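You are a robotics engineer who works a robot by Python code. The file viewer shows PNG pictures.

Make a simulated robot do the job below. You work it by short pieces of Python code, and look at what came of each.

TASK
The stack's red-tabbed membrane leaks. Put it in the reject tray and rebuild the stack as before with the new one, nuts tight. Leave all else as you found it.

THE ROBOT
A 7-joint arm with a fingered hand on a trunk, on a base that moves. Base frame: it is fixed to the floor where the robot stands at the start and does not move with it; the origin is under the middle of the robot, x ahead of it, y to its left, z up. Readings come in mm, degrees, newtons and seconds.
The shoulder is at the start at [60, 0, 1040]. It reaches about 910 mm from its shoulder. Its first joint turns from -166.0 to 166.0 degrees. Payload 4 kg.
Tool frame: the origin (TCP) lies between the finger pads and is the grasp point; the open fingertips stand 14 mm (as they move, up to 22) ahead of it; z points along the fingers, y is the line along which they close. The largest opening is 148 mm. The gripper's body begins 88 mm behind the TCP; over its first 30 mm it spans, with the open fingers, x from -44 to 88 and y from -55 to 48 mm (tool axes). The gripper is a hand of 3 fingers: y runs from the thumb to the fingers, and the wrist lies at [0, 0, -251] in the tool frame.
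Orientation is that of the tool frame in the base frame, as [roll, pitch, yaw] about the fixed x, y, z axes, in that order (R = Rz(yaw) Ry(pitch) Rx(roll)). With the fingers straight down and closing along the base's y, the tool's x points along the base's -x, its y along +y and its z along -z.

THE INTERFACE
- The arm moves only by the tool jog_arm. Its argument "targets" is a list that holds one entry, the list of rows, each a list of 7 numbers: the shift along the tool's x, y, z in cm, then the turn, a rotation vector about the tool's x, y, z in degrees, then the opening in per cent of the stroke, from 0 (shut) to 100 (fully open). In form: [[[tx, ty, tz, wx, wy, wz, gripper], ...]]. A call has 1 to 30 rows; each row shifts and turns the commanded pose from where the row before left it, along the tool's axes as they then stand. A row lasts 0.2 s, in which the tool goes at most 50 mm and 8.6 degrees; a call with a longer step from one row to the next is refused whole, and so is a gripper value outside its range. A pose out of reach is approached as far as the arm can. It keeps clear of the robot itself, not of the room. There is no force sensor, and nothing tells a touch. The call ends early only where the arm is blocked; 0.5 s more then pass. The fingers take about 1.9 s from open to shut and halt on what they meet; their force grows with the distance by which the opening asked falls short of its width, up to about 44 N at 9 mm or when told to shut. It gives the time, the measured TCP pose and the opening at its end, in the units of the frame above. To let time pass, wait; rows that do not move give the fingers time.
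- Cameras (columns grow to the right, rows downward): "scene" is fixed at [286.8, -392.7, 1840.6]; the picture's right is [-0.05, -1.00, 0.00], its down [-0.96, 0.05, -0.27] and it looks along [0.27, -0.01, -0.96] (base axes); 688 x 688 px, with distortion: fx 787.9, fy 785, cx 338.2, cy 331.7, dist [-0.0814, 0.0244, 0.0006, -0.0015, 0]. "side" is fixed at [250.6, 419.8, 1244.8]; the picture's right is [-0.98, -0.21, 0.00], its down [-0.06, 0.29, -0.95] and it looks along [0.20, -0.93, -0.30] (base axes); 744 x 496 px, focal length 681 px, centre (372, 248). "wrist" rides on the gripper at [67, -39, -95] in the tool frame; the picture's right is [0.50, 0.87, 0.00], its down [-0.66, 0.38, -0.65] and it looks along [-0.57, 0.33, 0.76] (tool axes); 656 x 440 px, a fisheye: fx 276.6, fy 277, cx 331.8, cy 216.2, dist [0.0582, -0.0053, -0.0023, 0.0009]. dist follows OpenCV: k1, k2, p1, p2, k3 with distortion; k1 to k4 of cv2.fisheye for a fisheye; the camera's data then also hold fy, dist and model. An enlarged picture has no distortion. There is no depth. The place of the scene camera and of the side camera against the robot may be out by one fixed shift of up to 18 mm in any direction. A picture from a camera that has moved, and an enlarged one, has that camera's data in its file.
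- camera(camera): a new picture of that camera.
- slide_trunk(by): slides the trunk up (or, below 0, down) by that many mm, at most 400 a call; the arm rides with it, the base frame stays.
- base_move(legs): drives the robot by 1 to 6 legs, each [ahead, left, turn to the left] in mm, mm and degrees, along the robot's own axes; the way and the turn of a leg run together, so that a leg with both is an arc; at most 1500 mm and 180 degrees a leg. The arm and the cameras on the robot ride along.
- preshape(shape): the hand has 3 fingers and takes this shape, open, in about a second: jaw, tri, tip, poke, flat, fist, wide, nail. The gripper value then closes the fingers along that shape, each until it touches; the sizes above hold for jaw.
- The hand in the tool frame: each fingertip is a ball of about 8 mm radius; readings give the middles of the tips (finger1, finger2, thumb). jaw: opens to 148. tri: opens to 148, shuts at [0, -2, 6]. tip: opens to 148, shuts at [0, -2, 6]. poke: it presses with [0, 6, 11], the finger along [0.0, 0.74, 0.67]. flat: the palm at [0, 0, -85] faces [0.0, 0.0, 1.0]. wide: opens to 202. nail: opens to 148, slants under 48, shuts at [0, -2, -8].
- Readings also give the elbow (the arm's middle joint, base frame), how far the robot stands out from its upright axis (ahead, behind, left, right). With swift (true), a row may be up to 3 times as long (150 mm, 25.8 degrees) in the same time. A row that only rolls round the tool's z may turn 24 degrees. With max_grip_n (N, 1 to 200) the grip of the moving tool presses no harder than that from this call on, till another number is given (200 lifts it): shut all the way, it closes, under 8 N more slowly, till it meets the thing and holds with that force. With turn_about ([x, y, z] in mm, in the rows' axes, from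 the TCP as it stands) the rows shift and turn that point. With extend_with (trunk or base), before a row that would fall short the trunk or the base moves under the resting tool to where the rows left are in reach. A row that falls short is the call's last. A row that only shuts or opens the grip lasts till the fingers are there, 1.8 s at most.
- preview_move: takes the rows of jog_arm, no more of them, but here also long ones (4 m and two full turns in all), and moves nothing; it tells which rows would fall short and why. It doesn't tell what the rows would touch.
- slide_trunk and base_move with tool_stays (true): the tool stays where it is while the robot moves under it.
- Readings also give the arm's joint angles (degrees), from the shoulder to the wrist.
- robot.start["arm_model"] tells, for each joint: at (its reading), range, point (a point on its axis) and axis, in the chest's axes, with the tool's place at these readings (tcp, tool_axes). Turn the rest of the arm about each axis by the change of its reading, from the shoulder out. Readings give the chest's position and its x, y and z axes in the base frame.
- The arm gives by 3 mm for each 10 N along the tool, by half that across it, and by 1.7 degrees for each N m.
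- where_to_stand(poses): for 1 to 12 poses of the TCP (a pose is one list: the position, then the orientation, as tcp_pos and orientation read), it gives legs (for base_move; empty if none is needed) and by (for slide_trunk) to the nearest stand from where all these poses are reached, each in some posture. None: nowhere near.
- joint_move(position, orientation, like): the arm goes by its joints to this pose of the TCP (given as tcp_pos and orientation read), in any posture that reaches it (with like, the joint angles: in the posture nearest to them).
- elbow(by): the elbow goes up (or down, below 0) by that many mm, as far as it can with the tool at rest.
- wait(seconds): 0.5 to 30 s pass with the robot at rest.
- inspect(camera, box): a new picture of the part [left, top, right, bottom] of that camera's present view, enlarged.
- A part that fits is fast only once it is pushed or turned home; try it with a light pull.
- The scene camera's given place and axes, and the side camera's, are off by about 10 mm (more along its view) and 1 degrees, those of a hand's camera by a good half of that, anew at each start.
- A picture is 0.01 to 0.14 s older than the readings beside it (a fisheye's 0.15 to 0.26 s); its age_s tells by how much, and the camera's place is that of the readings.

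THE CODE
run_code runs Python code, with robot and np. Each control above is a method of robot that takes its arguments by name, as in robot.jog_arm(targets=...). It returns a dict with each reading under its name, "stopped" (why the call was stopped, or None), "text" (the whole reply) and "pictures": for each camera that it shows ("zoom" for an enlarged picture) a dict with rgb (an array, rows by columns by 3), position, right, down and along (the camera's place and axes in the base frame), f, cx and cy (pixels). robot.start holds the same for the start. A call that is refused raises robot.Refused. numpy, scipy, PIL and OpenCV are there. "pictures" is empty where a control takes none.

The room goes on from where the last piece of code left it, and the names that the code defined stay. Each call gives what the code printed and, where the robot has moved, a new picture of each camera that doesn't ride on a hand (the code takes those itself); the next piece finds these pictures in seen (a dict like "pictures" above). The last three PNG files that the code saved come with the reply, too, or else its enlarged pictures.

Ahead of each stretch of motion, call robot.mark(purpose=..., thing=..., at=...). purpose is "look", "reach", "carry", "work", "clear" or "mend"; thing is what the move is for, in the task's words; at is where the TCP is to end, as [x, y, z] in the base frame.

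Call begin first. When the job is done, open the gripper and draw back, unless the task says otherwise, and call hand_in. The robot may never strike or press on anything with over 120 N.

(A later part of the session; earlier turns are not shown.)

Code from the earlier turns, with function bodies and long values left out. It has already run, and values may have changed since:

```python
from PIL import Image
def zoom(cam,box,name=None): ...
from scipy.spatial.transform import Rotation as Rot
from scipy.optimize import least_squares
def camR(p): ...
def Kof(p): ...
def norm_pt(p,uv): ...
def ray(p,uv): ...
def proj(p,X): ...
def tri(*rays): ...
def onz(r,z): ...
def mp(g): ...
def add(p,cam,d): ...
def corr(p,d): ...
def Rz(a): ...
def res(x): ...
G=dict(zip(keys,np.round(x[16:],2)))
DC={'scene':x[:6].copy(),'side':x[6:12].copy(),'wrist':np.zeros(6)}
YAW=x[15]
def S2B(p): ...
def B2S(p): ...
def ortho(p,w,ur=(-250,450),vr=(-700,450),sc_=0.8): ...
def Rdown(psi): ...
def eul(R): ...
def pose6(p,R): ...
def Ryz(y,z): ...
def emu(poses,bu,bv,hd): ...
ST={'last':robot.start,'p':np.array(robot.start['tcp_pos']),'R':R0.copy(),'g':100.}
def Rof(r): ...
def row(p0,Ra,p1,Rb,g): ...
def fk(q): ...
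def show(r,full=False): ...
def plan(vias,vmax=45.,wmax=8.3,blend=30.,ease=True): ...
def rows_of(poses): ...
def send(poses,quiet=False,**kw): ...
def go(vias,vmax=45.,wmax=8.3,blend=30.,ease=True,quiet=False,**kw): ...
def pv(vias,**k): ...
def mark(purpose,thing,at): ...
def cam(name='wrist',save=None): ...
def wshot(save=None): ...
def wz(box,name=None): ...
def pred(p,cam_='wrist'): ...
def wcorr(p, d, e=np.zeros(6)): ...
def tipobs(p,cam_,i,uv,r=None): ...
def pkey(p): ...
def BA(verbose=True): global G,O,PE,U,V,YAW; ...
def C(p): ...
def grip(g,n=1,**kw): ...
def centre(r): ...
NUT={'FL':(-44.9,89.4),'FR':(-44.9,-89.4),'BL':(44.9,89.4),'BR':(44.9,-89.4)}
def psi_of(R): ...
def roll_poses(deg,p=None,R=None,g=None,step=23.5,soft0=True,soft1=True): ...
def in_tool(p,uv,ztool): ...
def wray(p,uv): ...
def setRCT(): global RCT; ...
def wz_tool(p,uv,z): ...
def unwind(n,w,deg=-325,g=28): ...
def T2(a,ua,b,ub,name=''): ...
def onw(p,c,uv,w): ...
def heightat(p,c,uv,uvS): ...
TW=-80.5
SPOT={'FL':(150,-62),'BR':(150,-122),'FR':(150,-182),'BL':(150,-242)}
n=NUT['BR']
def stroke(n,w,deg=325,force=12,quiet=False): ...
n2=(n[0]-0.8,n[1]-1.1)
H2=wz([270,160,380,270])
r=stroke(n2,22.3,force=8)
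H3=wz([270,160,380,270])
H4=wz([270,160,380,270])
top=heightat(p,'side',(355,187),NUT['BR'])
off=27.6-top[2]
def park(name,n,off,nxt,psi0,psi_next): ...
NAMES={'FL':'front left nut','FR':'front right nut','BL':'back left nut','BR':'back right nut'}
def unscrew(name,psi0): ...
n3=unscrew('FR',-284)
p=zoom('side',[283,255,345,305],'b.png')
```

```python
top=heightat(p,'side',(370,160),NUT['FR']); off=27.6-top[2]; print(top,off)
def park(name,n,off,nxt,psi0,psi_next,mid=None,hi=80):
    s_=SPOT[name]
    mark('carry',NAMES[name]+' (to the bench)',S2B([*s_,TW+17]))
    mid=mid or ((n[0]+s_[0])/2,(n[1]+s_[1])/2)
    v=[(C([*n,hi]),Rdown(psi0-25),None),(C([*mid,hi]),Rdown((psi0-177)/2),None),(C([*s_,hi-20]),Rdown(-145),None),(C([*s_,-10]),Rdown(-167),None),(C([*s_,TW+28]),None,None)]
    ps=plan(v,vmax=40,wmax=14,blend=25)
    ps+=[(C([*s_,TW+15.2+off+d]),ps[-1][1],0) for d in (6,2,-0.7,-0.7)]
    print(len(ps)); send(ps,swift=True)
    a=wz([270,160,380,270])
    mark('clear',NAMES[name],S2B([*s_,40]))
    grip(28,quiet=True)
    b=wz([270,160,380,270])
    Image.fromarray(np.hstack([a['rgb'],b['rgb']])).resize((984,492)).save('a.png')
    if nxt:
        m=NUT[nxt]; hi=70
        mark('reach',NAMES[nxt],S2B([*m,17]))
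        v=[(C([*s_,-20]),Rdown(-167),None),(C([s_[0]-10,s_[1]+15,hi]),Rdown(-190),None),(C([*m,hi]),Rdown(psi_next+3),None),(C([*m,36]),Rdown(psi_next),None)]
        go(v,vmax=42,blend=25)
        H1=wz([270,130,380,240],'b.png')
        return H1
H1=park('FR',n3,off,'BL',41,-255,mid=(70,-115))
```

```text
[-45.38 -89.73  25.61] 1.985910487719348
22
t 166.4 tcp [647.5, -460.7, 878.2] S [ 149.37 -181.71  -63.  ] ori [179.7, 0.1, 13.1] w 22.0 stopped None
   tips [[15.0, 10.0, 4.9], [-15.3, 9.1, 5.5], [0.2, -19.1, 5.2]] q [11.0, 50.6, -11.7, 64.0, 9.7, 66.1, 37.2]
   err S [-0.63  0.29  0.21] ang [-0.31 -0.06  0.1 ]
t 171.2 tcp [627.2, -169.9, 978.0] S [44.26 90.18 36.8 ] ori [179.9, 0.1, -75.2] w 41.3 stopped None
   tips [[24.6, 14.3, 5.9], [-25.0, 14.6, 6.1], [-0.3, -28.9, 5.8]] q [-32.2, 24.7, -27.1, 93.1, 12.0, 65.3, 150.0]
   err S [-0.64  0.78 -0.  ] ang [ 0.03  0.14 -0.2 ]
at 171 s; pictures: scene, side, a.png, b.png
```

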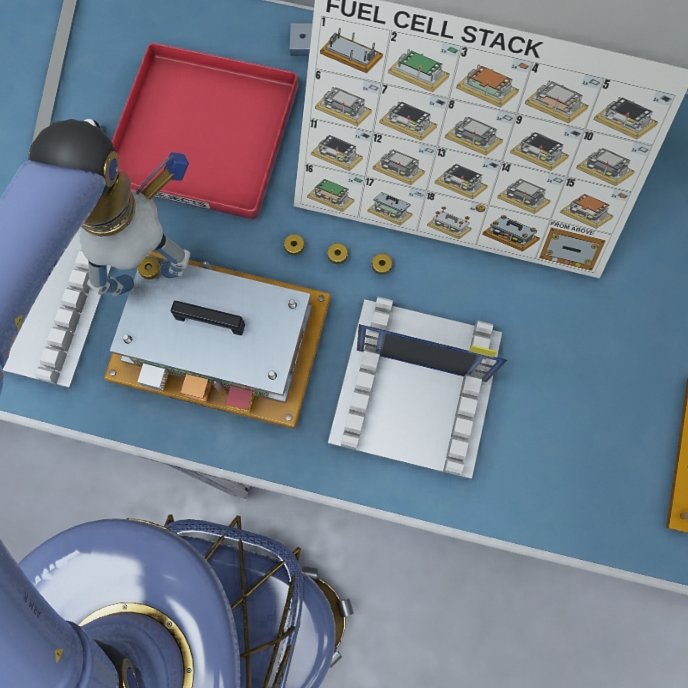

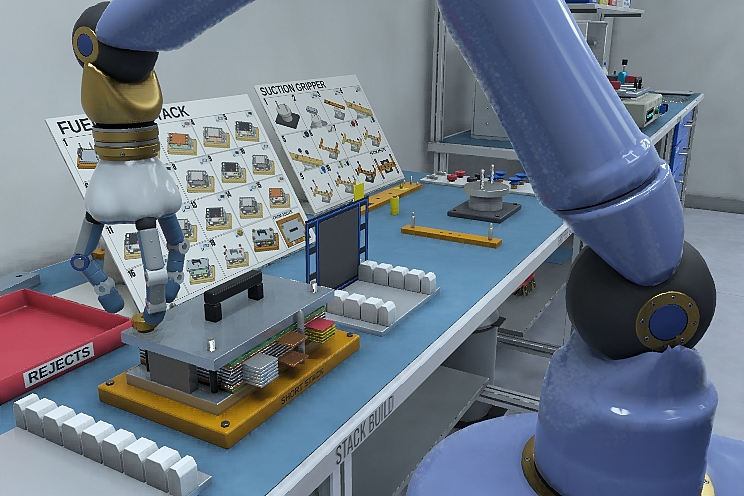

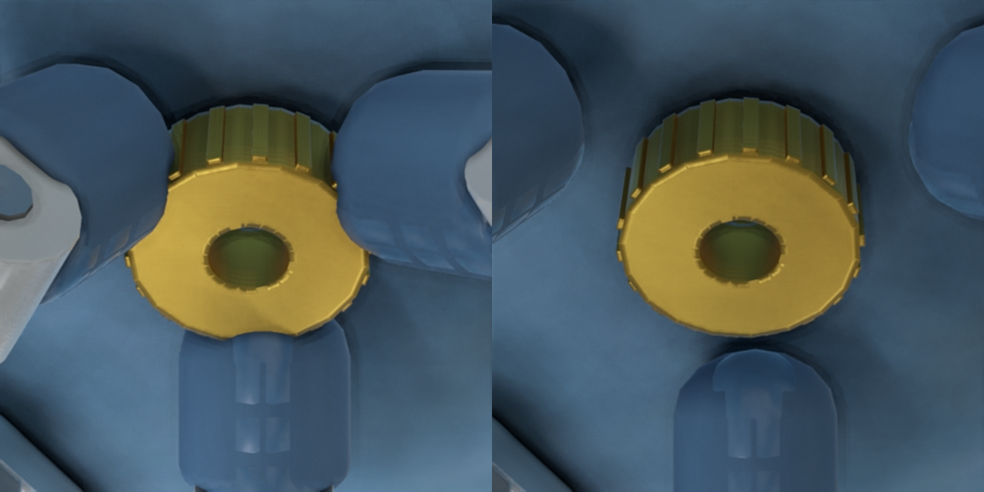

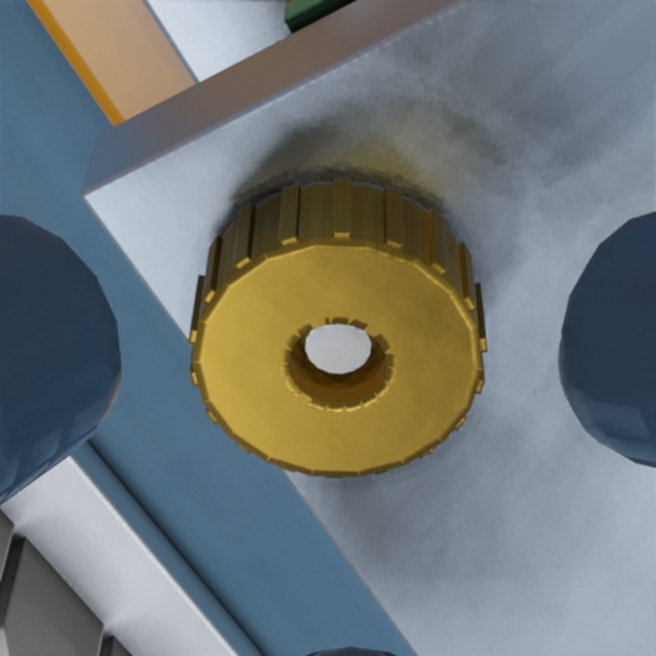

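```python
n3=unscrew('BL',-263)
p=zoom('side',[117,290,179,340],'b.png')
```

```text
t 177.0 tcp [628.8, -169.7, 959.8] S [45.73 90.85 18.6 ] ori [-179.6, -0.2, -117.6] w 22.3 stopped None
   tips [[13.0, 8.7, 3.5], [-12.1, 8.5, 5.1], [0.0, -18.2, 5.0]] q [14.7, 27.4, 35.6, 94.9, -17.9, 63.1, -143.6]
   err S [0.83 1.45 0.3 ] ang [-0.27 -0.36  0.4 ]
[ 1.74 -0.86  0.01]
[ 1.64 -1.79  0.01]
[ 1.19 -1.77  0.01]
[ 0.54 -2.3   0.01]
t 209.6 tcp [630.0, -170.0, 964.3] S [46.96 90.91 23.1 ] ori [180.0, -0.2, -117.8] w 20.3 stopped None
   tips [[16.0, 9.8, 6.6], [-13.8, 7.2, 4.8], [-0.6, -18.3, 5.6]] q [14.4, 27.6, 35.4, 93.7, -17.5, 64.4, -143.8]
   err S [ 1.37  1.86 -0.  ] ang [-0.2   0.04  0.2 ]
[ 0.46 -2.04  0.01]
t 210.5 tcp [629.8, -170.5, 968.0] S [46.92 90.38 26.8 ] ori [-179.9, 0.0, -117.8] w 19.8 stopped None
   tips [[16.0, 10.6, 6.2], [-14.4, 7.9, 6.3], [-0.3, -17.2, 4.9]] q [14.7, 27.2, 35.5, 93.6, -17.2, 64.8, -144.2]
   err S [ 1.09  2.34 -1.5 ] ang [-0.02 -0.1   0.2 ]
at 211 s; pictures: scene, side, a.png, b.png
```

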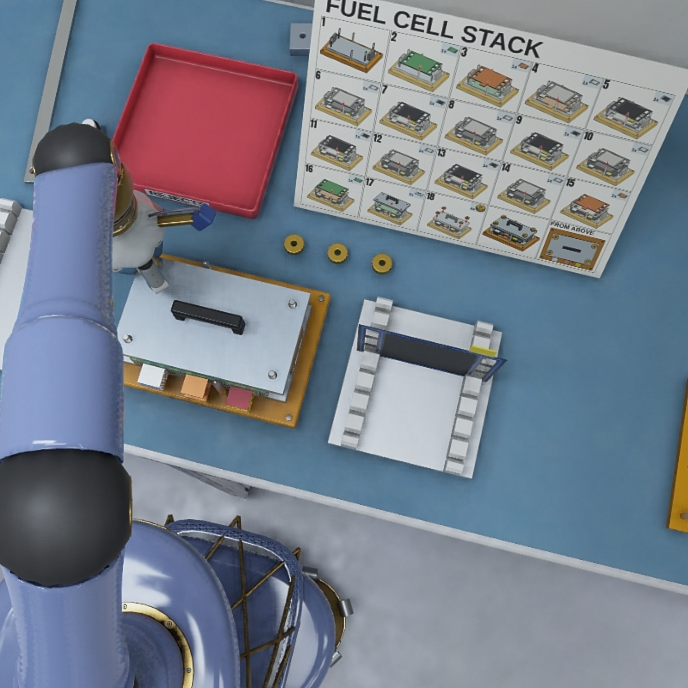

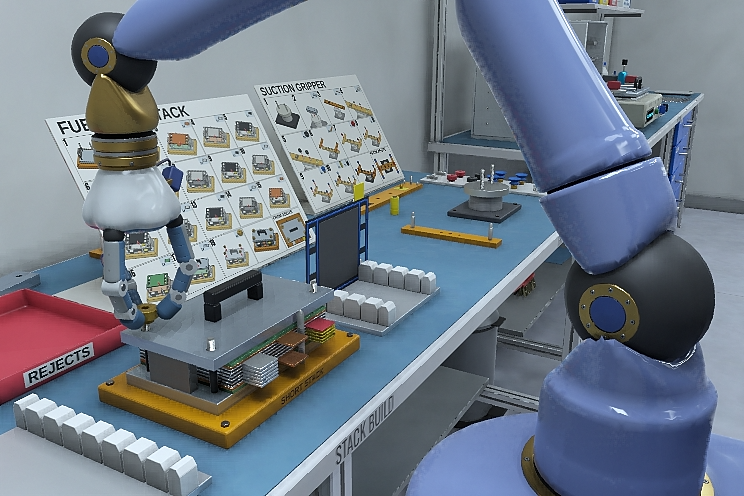

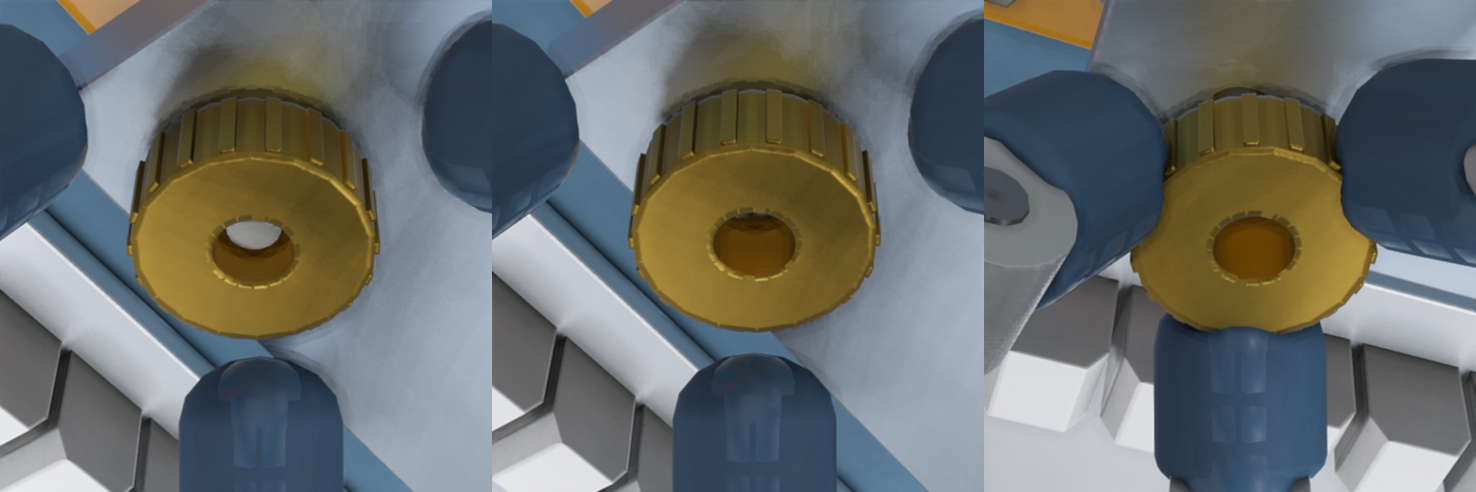

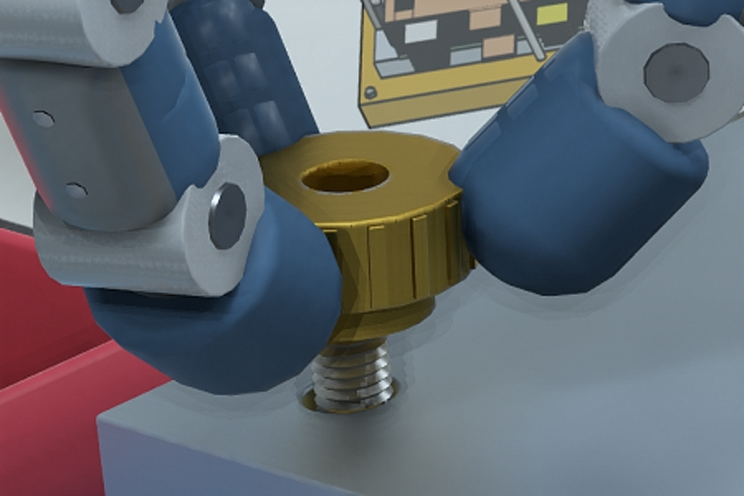

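```python
top=heightat(p,'side',(345,176),NUT['BL']); off=27.4-top[2]; print(top,off)
park('BL',n3,off,None,62,None,mid=(135,-70),hi=75)
s_=SPOT['BL']; PH=YAW-90
mark('reach','top plate handle',S2B([-4.5,0,28]))
ST['g']=28
ps=plan([(C([*s_,-20]),Rdown(-167),None),(C([135,-200,75]),Rdown(-160),None),(C([60,-40,78]),Rdown(-125),None),(C([-4.5,0,78]),Rdown(PH),None),(C([-4.5,0,56]),Rdown(PH),None)],vmax=42,blend=30)
ps=[(a,b,28 if i<6 else 35) for i,(a,b,c) in enumerate(ps)]
send(ps)
wshot('b.png'); H1=wz([240,110,420,290],'c.png')
```

```text
[43.89 88.24 24.9 ] 2.4982848587065085
24
t 215.4 tcp [629.9, -519.6, 877.9] S [ 149.91 -243.18  -63.3 ] ori [179.7, 0.2, 13.3] w 19.8 stopped None
   tips [[15.8, 12.3, 6.5], [-14.4, 7.9, 6.3], [-0.2, -15.8, 4.5]] q [17.2, 55.3, -11.9, 54.9, 10.1, 70.5, 32.3]
   err S [-0.09 -1.18 -0.6 ] ang [-0.36  0.02  0.3 ]
t 219.8 tcp [553.9, -241.7, 998.7] S [-4.62 -0.03 57.5 ] ori [-179.8, -0.1, 72.8] w 51.6 stopped None
   tips [[28.4, 16.9, 5.9], [-28.5, 17.3, 6.4], [0.2, -32.6, 5.7]] q [-0.1, 12.1, 0.8, 104.5, -0.1, 63.5, 0.9]
   err S [-0.12 -0.03  0.7 ] ang [ 0.1   0.2  -0.06]
at 220 s; pictures: scene, side, a.png, b.png, c.png
```

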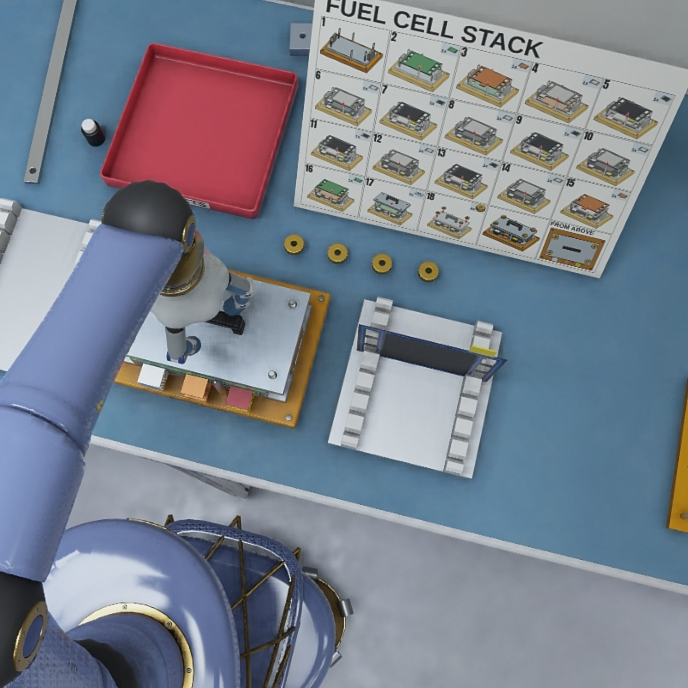

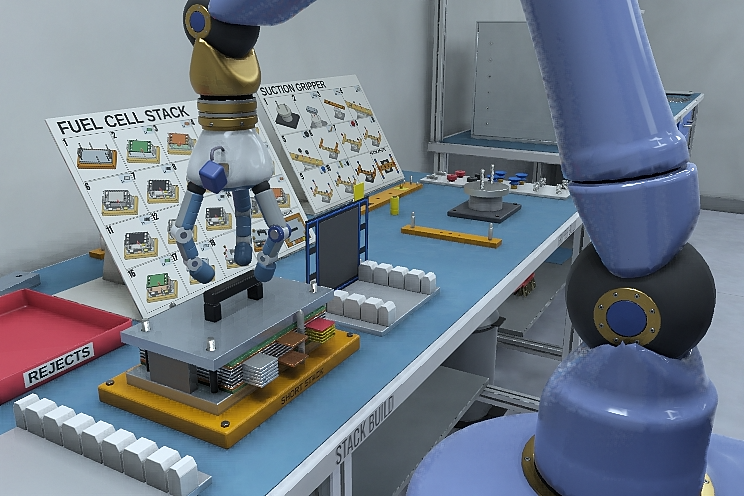

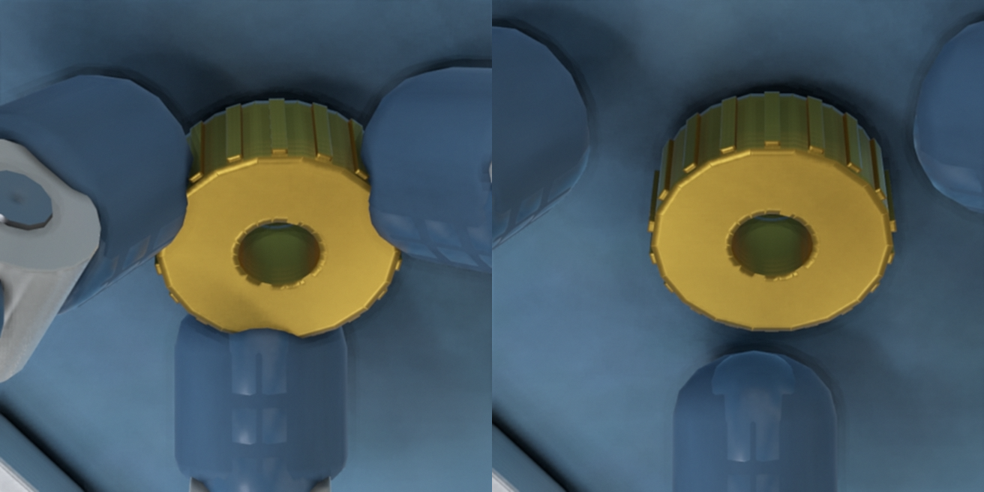

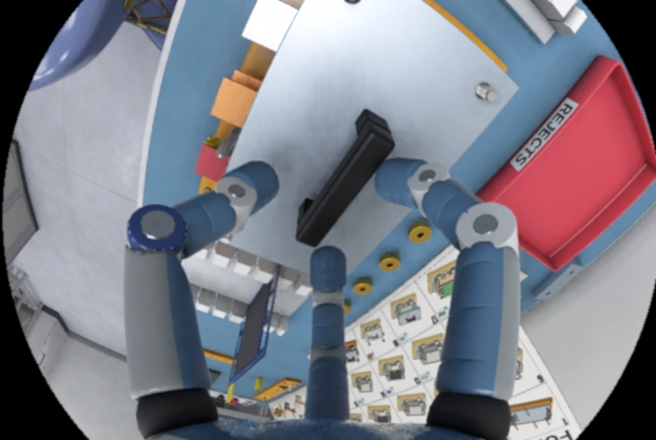

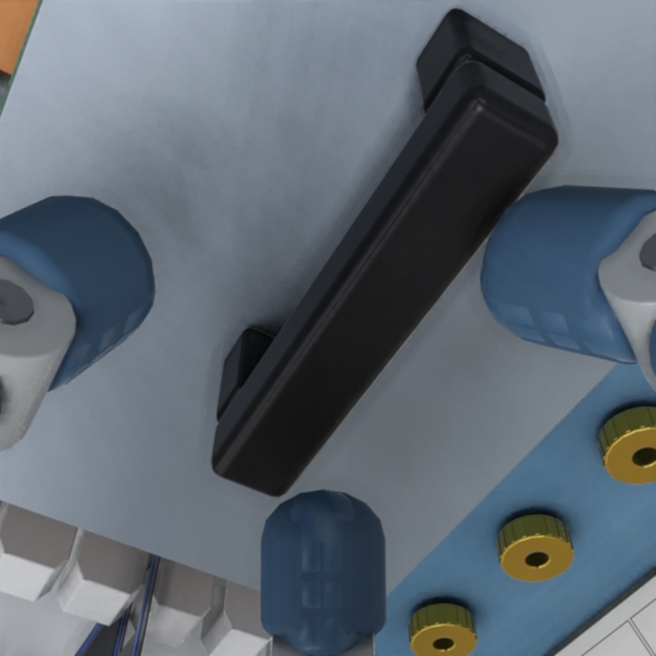

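```python
go([(C([-4.5,0,27]),None,None)],vmax=14,quiet=True)
r=grip(0,max_grip_n=20)
zoom('side',[175,250,299,333],'a.png'); wz([250,140,410,300],'b.png')
```

```text
t 223.4 tcp [555.0, -242.9, 985.6] S [-3.22 -0.85 44.4 ] ori [178.2, 0.1, 72.8] w 28.8 stopped None
   tips [[30.0, 14.7, 3.0], [-30.2, 14.9, 2.9], [-0.4, -1.8, 4.1]] q [-0.2, 12.3, 0.8, 106.8, -0.3, 59.3, 1.1]
   err S [ 1.28 -0.85 16.6 ] ang [-0.1  -1.8  -0.06]
at 223 s; pictures: scene, side, a.png, b.png
```

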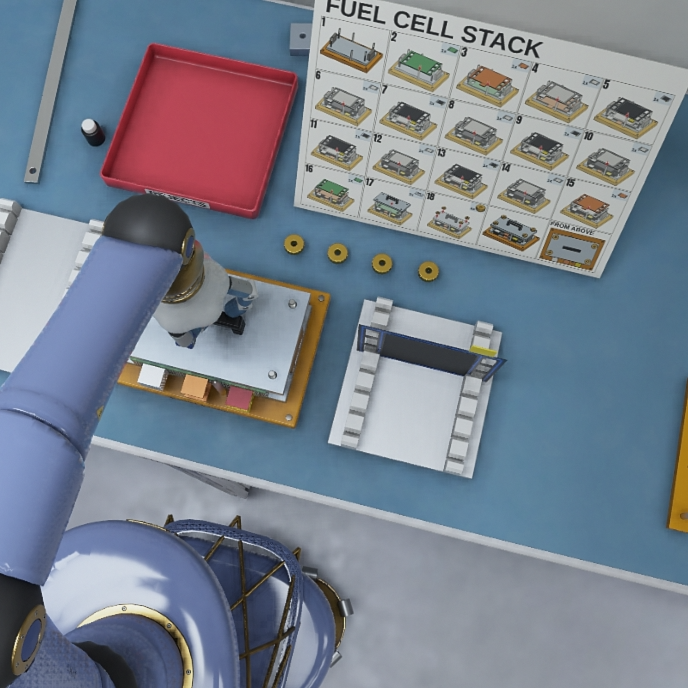

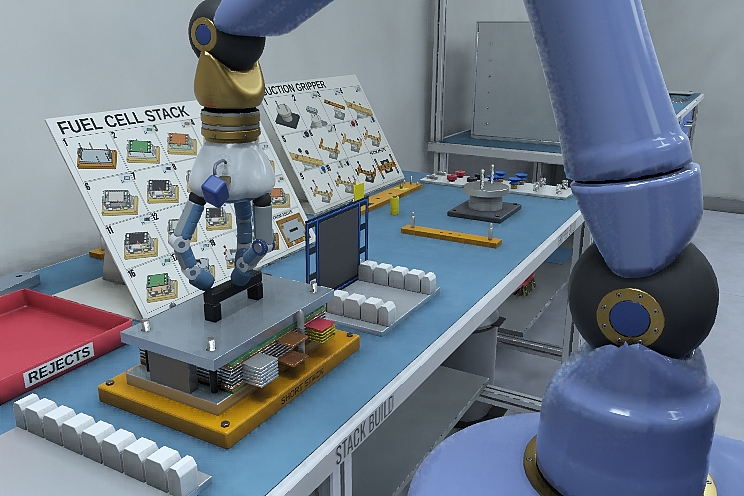

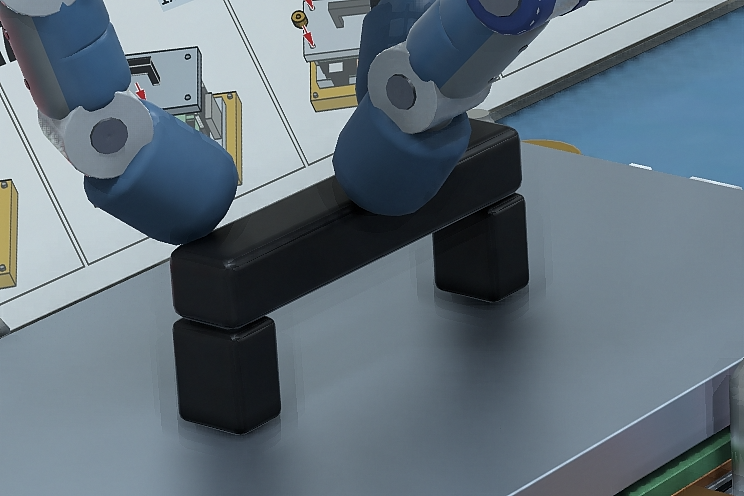

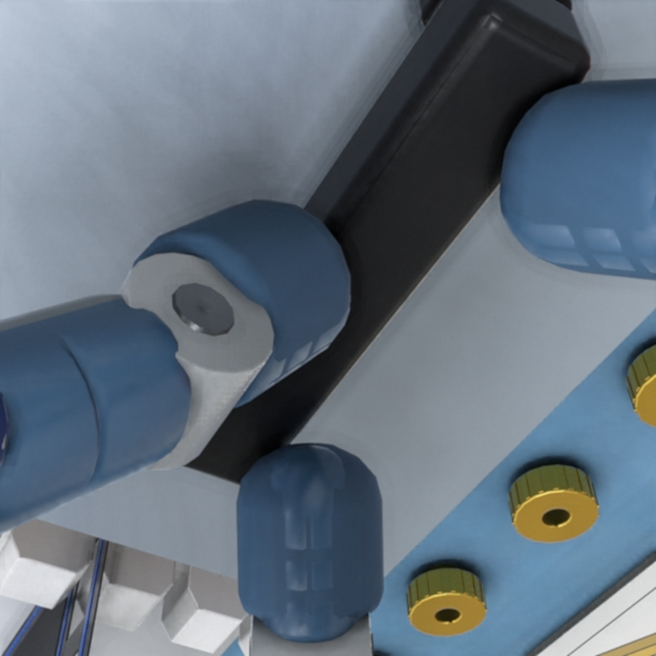

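```python
mark('mend','top plate handle (fingers landed on it)',S2B([4.5,0,27]))
send([(C([-4.5,0,42]),ST['R'],0),(C([-4.5,0,51]),ST['R'],35),(C([0,0,52]),ST['R'],35),(C([4.5,0,52]),ST['R'],35),(C([4.5,0,50]),ST['R'],35)])
```

```text
t 225.3 tcp [562.3, -243.4, 992.9] S [ 3.9   0.82 51.7 ] ori [179.9, 0.2, 72.8] w 52.1 stopped None
   tips [[29.7, 16.6, 6.3], [-28.8, 18.3, 6.7], [-0.2, -34.0, 6.6]] q [-0.3, 13.8, 0.8, 103.2, -0.4, 62.9, 1.3]
   err S [-0.6   0.82  0.9 ] ang [-0.2  -0.1  -0.06]
at 225 s; pictures: scene, side
```

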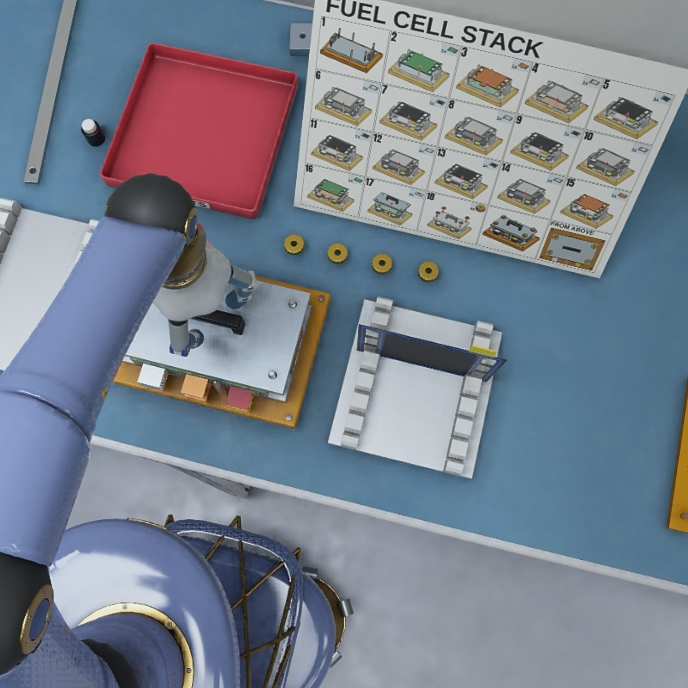

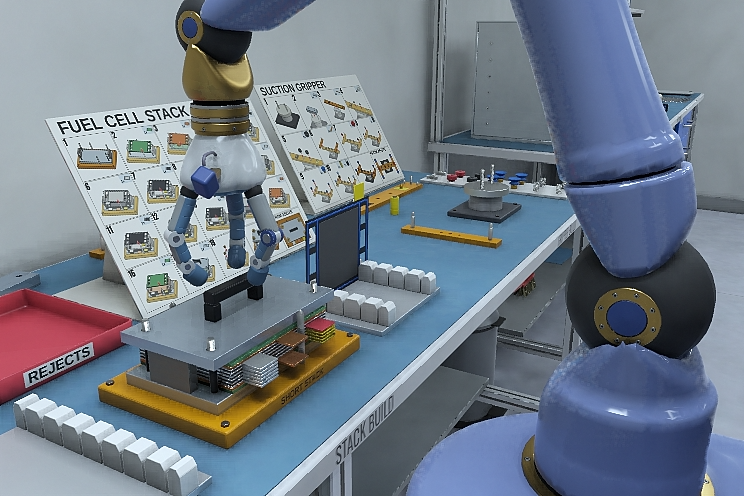

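```python
def tipsS(r=None):
    r=r or ST['last']; return np.array([B2S(np.array(r['tcp_pos'])+Rof(r)@np.array(t)) for t in r['fingertips']])
def guard(lim=3.5):
    e=np.array(ST['last']['tcp_pos'])-ST['p']
    if np.linalg.norm(e)>lim: raise RuntimeError('pose error %s'%(Rz(YAW).T@e))
print(tipsS())
mark('reach','top plate handle',S2B([4.5,0,27]))
go([(C([4.5,0,27]),None,None)],vmax=12); guard()
r=grip(0,max_grip_n=20); print(tipsS())
zoom('side',[175,250,299,333],'a.png'); wz([250,140,410,300],'b.png')
```

```text
[[ 20.54  30.48  45.32]
 [ 22.19 -28.02  45.13]
 [-30.08   0.63  45.04]]
t 226.2 tcp [561.8, -245.1, 968.2] S [ 3.93 -0.95 27.  ] ori [-180.0, 0.2, 72.8] w 52.1 stopped None
   tips [[29.7, 16.6, 6.3], [-28.8, 18.3, 6.7], [-0.2, -34.0, 6.6]] q [-0.2, 15.3, 0.7, 105.7, -0.5, 59.0, 1.1]
   err S [-0.57 -0.95 -0.8 ] ang [-0.2   0.   -0.06]
t 228.1 tcp [562.7, -244.6, 968.3] S [ 4.64 -0.21 27.1 ] ori [179.9, 0.2, 72.7] w 21.9 stopped None
   tips [[15.4, 12.1, 6.4], [-22.8, 13.4, 5.7], [-0.7, -17.5, 6.4]] q [-0.3, 15.4, 0.7, 105.6, -0.4, 59.0, 1.2]
   err S [ 0.14 -0.21 -0.7 ] ang [-0.2  -0.1  -0.16]
[[ 16.79  15.14  20.66]
 [ 17.99 -23.07  21.5 ]
 [-12.85  -0.88  20.67]]
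at 228 s; pictures: scene, side, a.png, b.png
```

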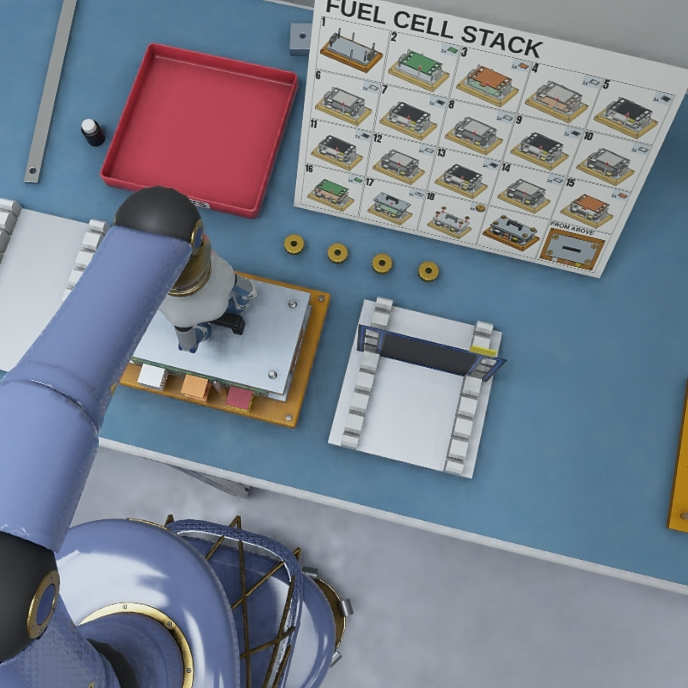

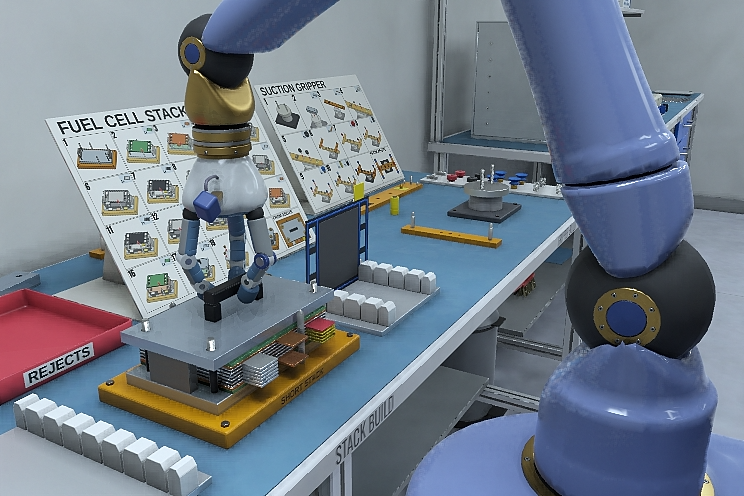

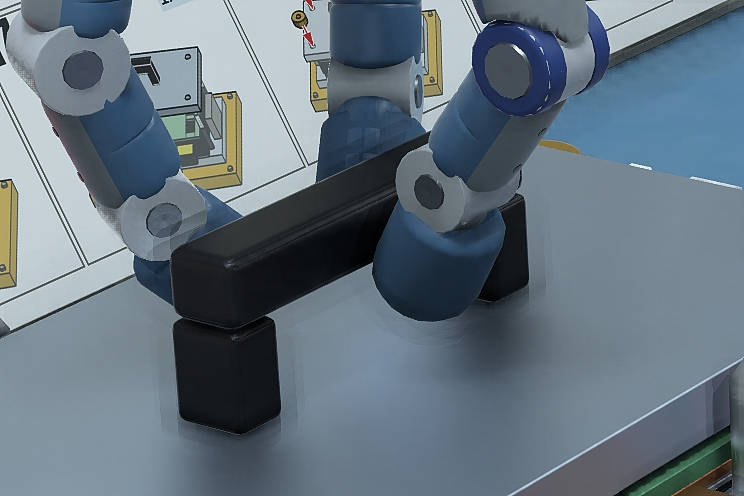

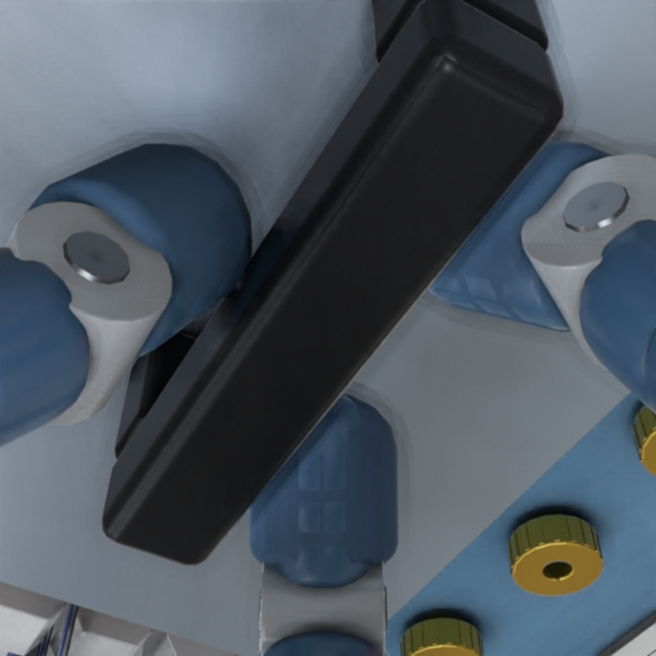

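```python
mark('carry','top plate (to the bench)',S2B([-60,-475,-41]))
go([(C([4.5,0,42]),None,None)],vmax=5); print(tipsS())
zoom('side',[100,250,380,437],'a.png'); wz([250,140,410,300],'b.png')
```

```text
t 229.5 tcp [561.4, -244.4, 979.9] S [ 3.34 -0.4  38.7 ] ori [-180.0, 0.1, 72.8] w 16.9 stopped None
   tips [[0.7, 7.8, 3.7], [-10.3, 9.0, 0.9], [0.0, -16.5, 6.4]] q [-0.2, 14.6, 0.7, 104.6, -0.4, 60.8, 1.1]
   err S [-1.16 -0.4  -4.1 ] ang [-0.1   0.   -0.06]
[[ 11.14   0.28  35.  ]
 [ 12.33 -10.71  37.81]
 [-13.16  -0.4   32.3 ]]
at 230 s; pictures: scene, side, a.png, b.png
```

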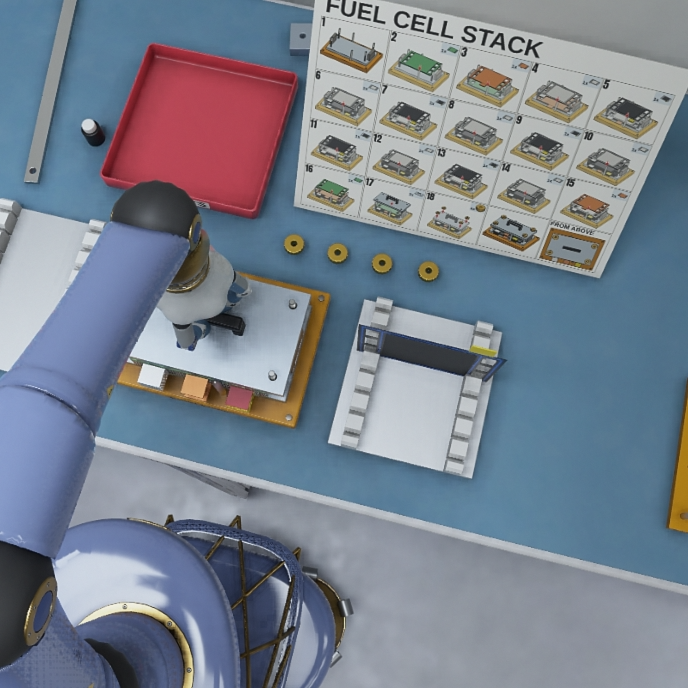

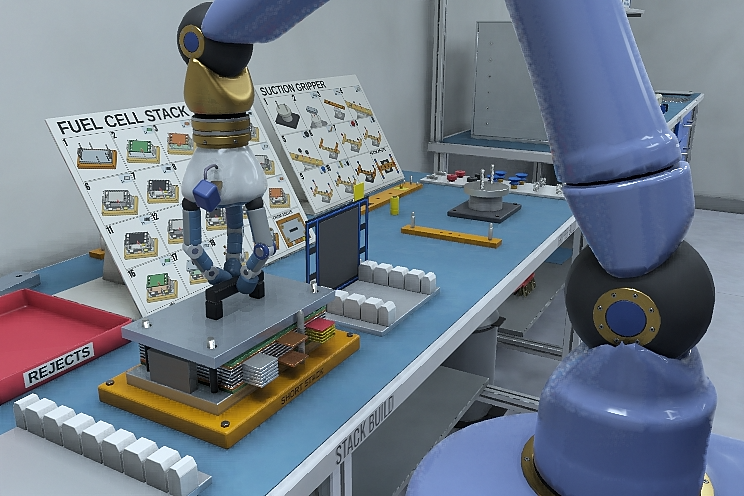

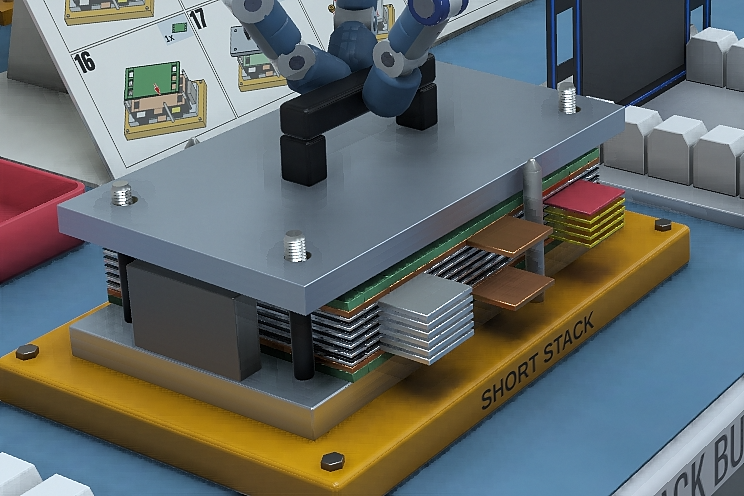

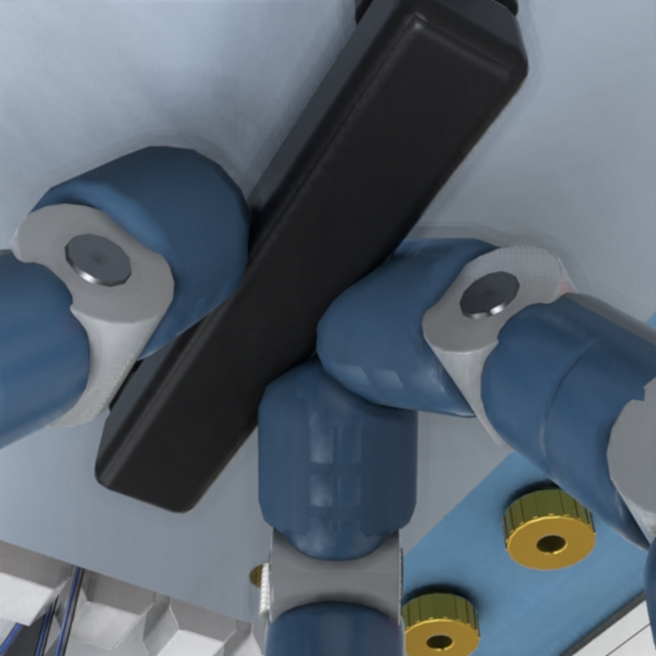

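```python
mark('mend','top plate handle (grip slid; hook under the bar)',S2B([4.5,0,17.5]))
send([(C([4.5,0,38]),ST['R'],0),(C([4.5,0,37]),ST['R'],0),(C([4.5,0,37]),ST['R'],35)],quiet=True); print(tipsS())
go([(C([4.5,0,17.5]),None,None)],vmax=10); guard()
r=grip(3,max_grip_n=40); print(tipsS())
zoom('side',[175,250,299,333],'a.png'); wz([250,140,410,300],'b.png')
```

```text
[[ 21.88  29.32  30.17]
 [ 21.82 -30.28  30.28]
 [-29.1   -0.74  29.74]]
t 232.7 tcp [562.8, -243.9, 959.7] S [ 4.53  0.49 18.5 ] ori [180.0, 0.1, 72.7] w 52.3 stopped None
   tips [[28.9, 17.2, 6.4], [-28.9, 16.8, 5.8], [0.5, -34.2, 6.2]] q [-0.3, 16.2, 0.7, 106.4, -0.5, 57.3, 1.2]
   err S [0.03 0.49 0.2 ] ang [-0.1   0.   -0.16]
t 234.2 tcp [561.7, -244.4, 954.7] S [ 3.63 -0.31 13.5 ] ori [-179.9, 0.2, 72.8] w 14.5 stopped None
   tips [[3.9, 2.9, -0.3], [-4.9, 2.6, 0.5], [-0.4, -8.2, 2.5]] q [-0.3, 16.4, 0.7, 106.9, -0.5, 57.0, 1.2]
   err S [-0.87 -0.31 -4.8 ] ang [-0.2   0.1  -0.06]
[[ 6.53  3.59 13.78]
 [ 6.22 -5.22 13.01]
 [-4.58 -0.71 11.01]]
at 234 s; pictures: scene, side, a.png, b.png
```

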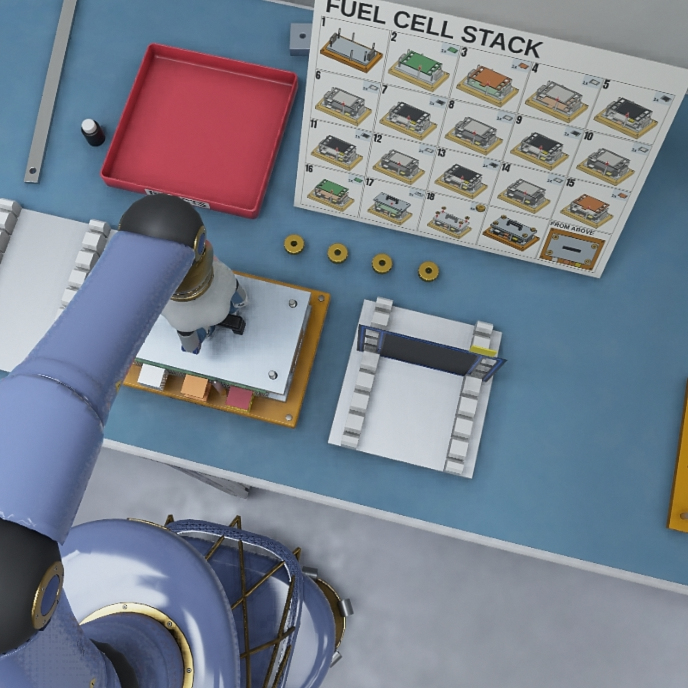

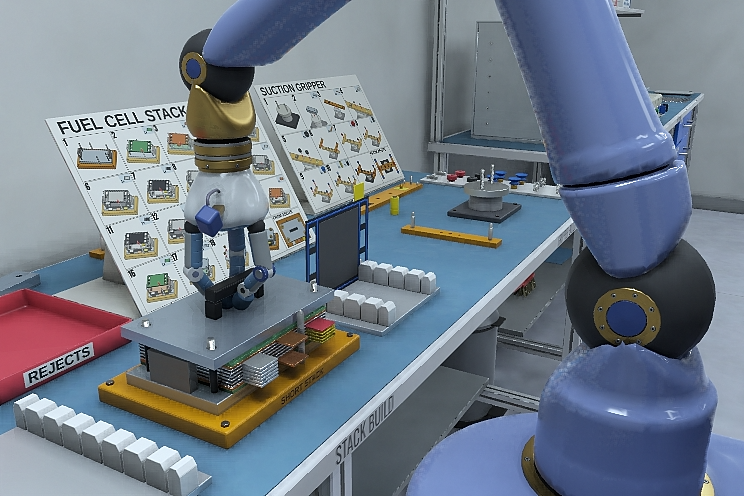

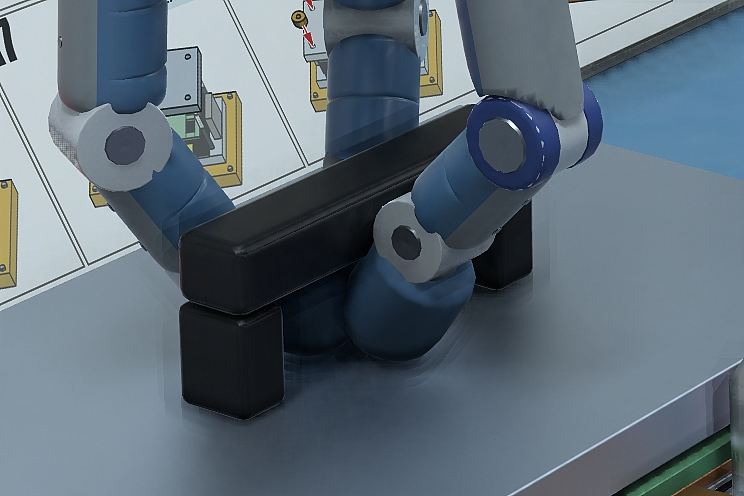

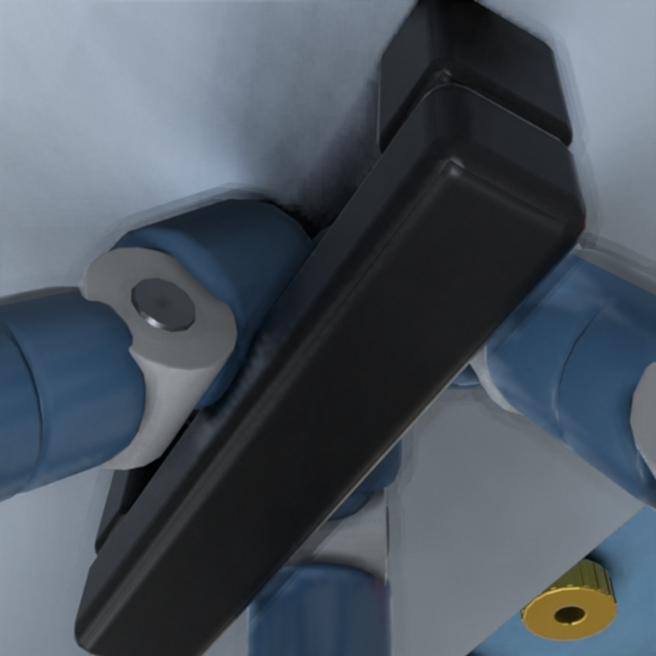

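```python
mark('carry','top plate (to the bench)',S2B([-60,-475,-50]))
go([(C([4.5,0,25]),None,None)],vmax=4); print(tipsS())
Q1=zoom('side',[110,260,350,420],'a.png'); Q2=zoom('scene',[100,235,340,435],'b.png')
```

```text
t 235.0 tcp [561.2, -244.7, 961.3] S [ 3.24 -0.75 20.1 ] ori [-179.8, 0.2, 72.8] w 14.4 stopped None
   tips [[3.9, 2.9, -0.3], [-4.9, 2.6, 0.5], [-0.4, -8.2, 2.5]] q [-0.3, 15.9, 0.7, 106.2, -0.4, 58.1, 1.2]
   err S [-1.26 -0.75 -5.7 ] ang [-0.2   0.2  -0.06]
[[ 6.14  3.15 20.37]
 [ 5.83 -5.65 19.6 ]
 [-4.97 -1.15 17.63]]
at 235 s; pictures: scene, side, a.png, b.png
```

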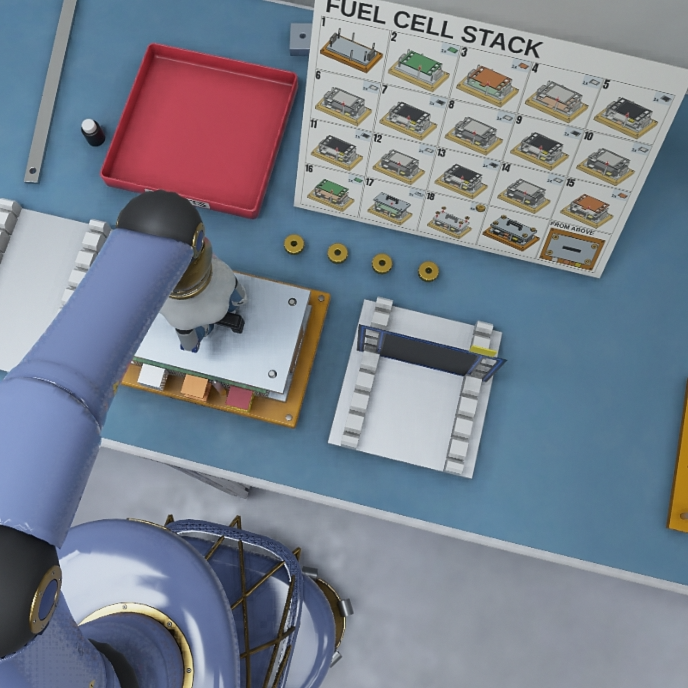

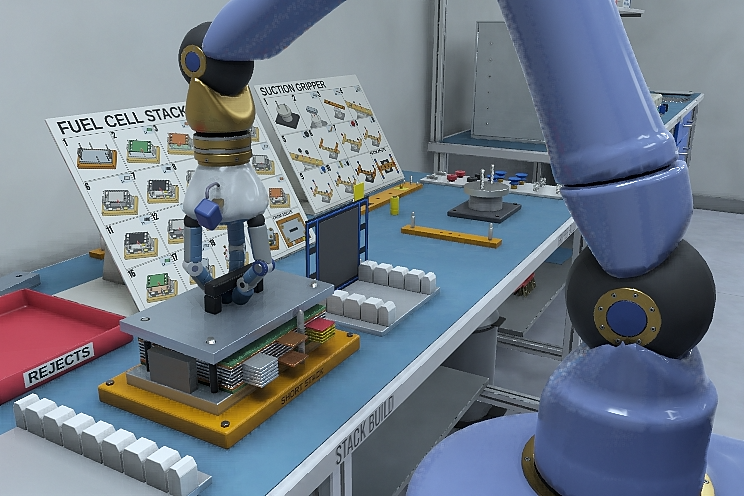

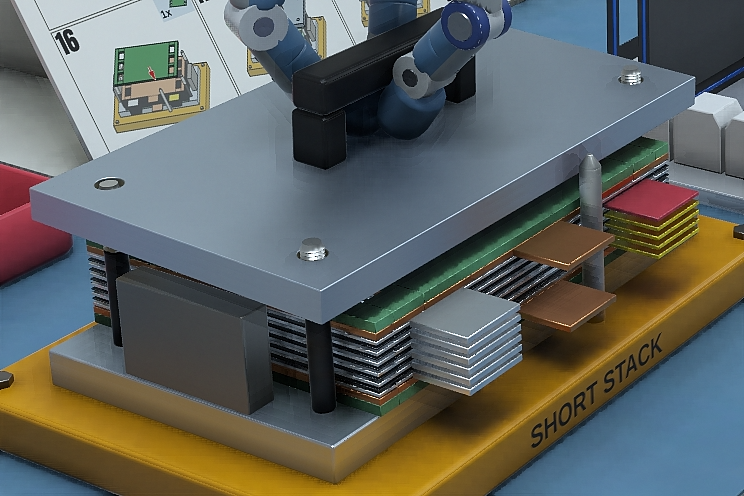

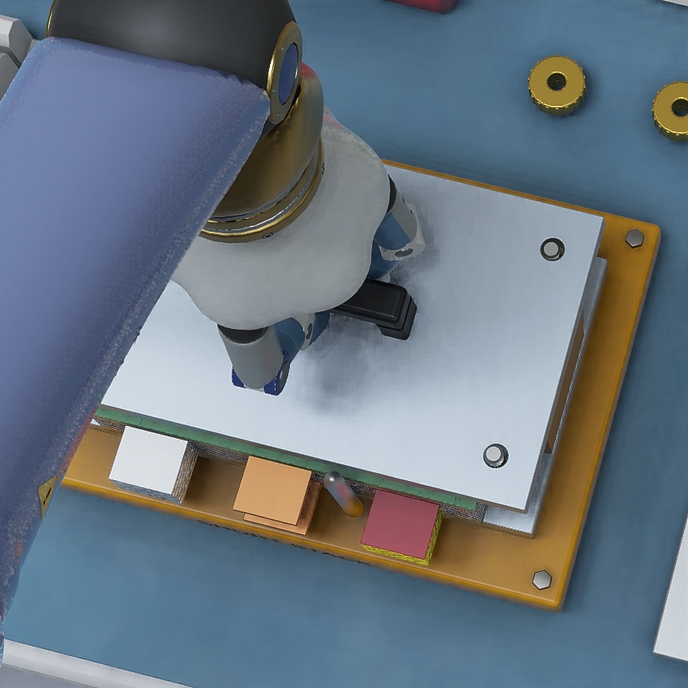

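```python
def fitpose(obs,t0=(0,0,0),r0=(0,0,0),prior=None):
    """obs: (picture,camera,model point,uv); pose of a body in the stack frame"""
    def res(x):
        R=Rot.from_rotvec(np.radians(x[3:])).as_matrix(); r=[]
        for p,c,m,uv in obs:
            q=wcorr(p,DC['wrist']) if c=='wrist' else corr(p,DC[c])
            r+=list(proj(q,S2B(x[:3]+R@np.array(m,float)))[0]-uv)
        if prior is not None: r+=list((x-np.r_[t0,r0])*np.array(prior))
        return np.array(r)
    s=least_squares(res,np.r_[t0,r0].astype(float)); print('pose',s.x,'rms px',np.sqrt(np.mean(s.fun**2))); return s.x
pu,pv_=G['pu'],G['pv']
x=fitpose([(Q1,'side',(-pu,pv_,0),(321,292)),(Q1,'side',(pu,pv_,0),(31,189)),(Q1,'side',(-pu,-pv_,0),(695,78)),(Q2,'scene',(-pu,-pv_,0),(526,506)),(Q2,'scene',(pu,-pv_,0),(603,215))])
def RS(rv): return Rz(YAW)@Rot.from_rotvec(np.radians(rv)).as_matrix()@Rz(YAW).T
```

```text
pose [ 0.96 -0.7   8.81  0.19 -2.86  0.21] rms px 0.9485862824418269
at 235 s; pictures: none, as the robot has not moved
```

```python
HELD={}
def hold(x):
    Rb=Rz(YAW)@Rot.from_rotvec(np.radians(x[3:])).as_matrix(); pb=S2B(x[:3])
    HELD['R']=Rb.T@ST['R']; HELD['p']=Rb.T@(ST['p']-pb)
def at(p,rv=(0,0,0),g=None):
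    Rb=Rz(YAW)@Rot.from_rotvec(np.radians(rv)).as_matrix()
    return (S2B(p)+Rb@HELD['p'],Rb@HELD['R'],g)
hold(x)
go([at((0.5,-0.3,19)),at((0.3,-0.2,34))],vmax=6,blend=0); print(tipsS())
Q1=zoom('side',[110,240,350,400],'a.png'); Q2=zoom('scene',[100,225,340,425],'b.png')
print(pv([at((0,0,48)),at((-72,-70,48)),at((-72,-420,30)),at((-62,-475,0)),at((-62,-475,-68))]))
```

```text
t 236.5 tcp [562.0, -244.1, 992.7] S [ 3.82  0.06 51.5 ] ori [-177.4, 0.1, 72.8] w 14.6 stopped None
   tips [[3.9, 2.9, -0.3], [-4.9, 2.6, 0.5], [0.6, -6.4, 1.5]] q [-0.2, 15.7, 0.7, 100.8, -0.3, 66.1, 1.0]
   err S [-0.86 -0.48  0.71] ang [ 0.09 -0.26  0.15]
[[ 6.74  3.96 51.66]
 [ 6.39 -4.84 50.89]
 [-2.64  0.67 50.29]]
every row is in reach
fingertips at the last pose, as now bent (base frame): [[367.0, -676.0, 890.0], [364.0, -685.0, 889.0], [356.0, -677.0, 889.0]]
at 237 s; pictures: scene, side, a.png, b.png
```

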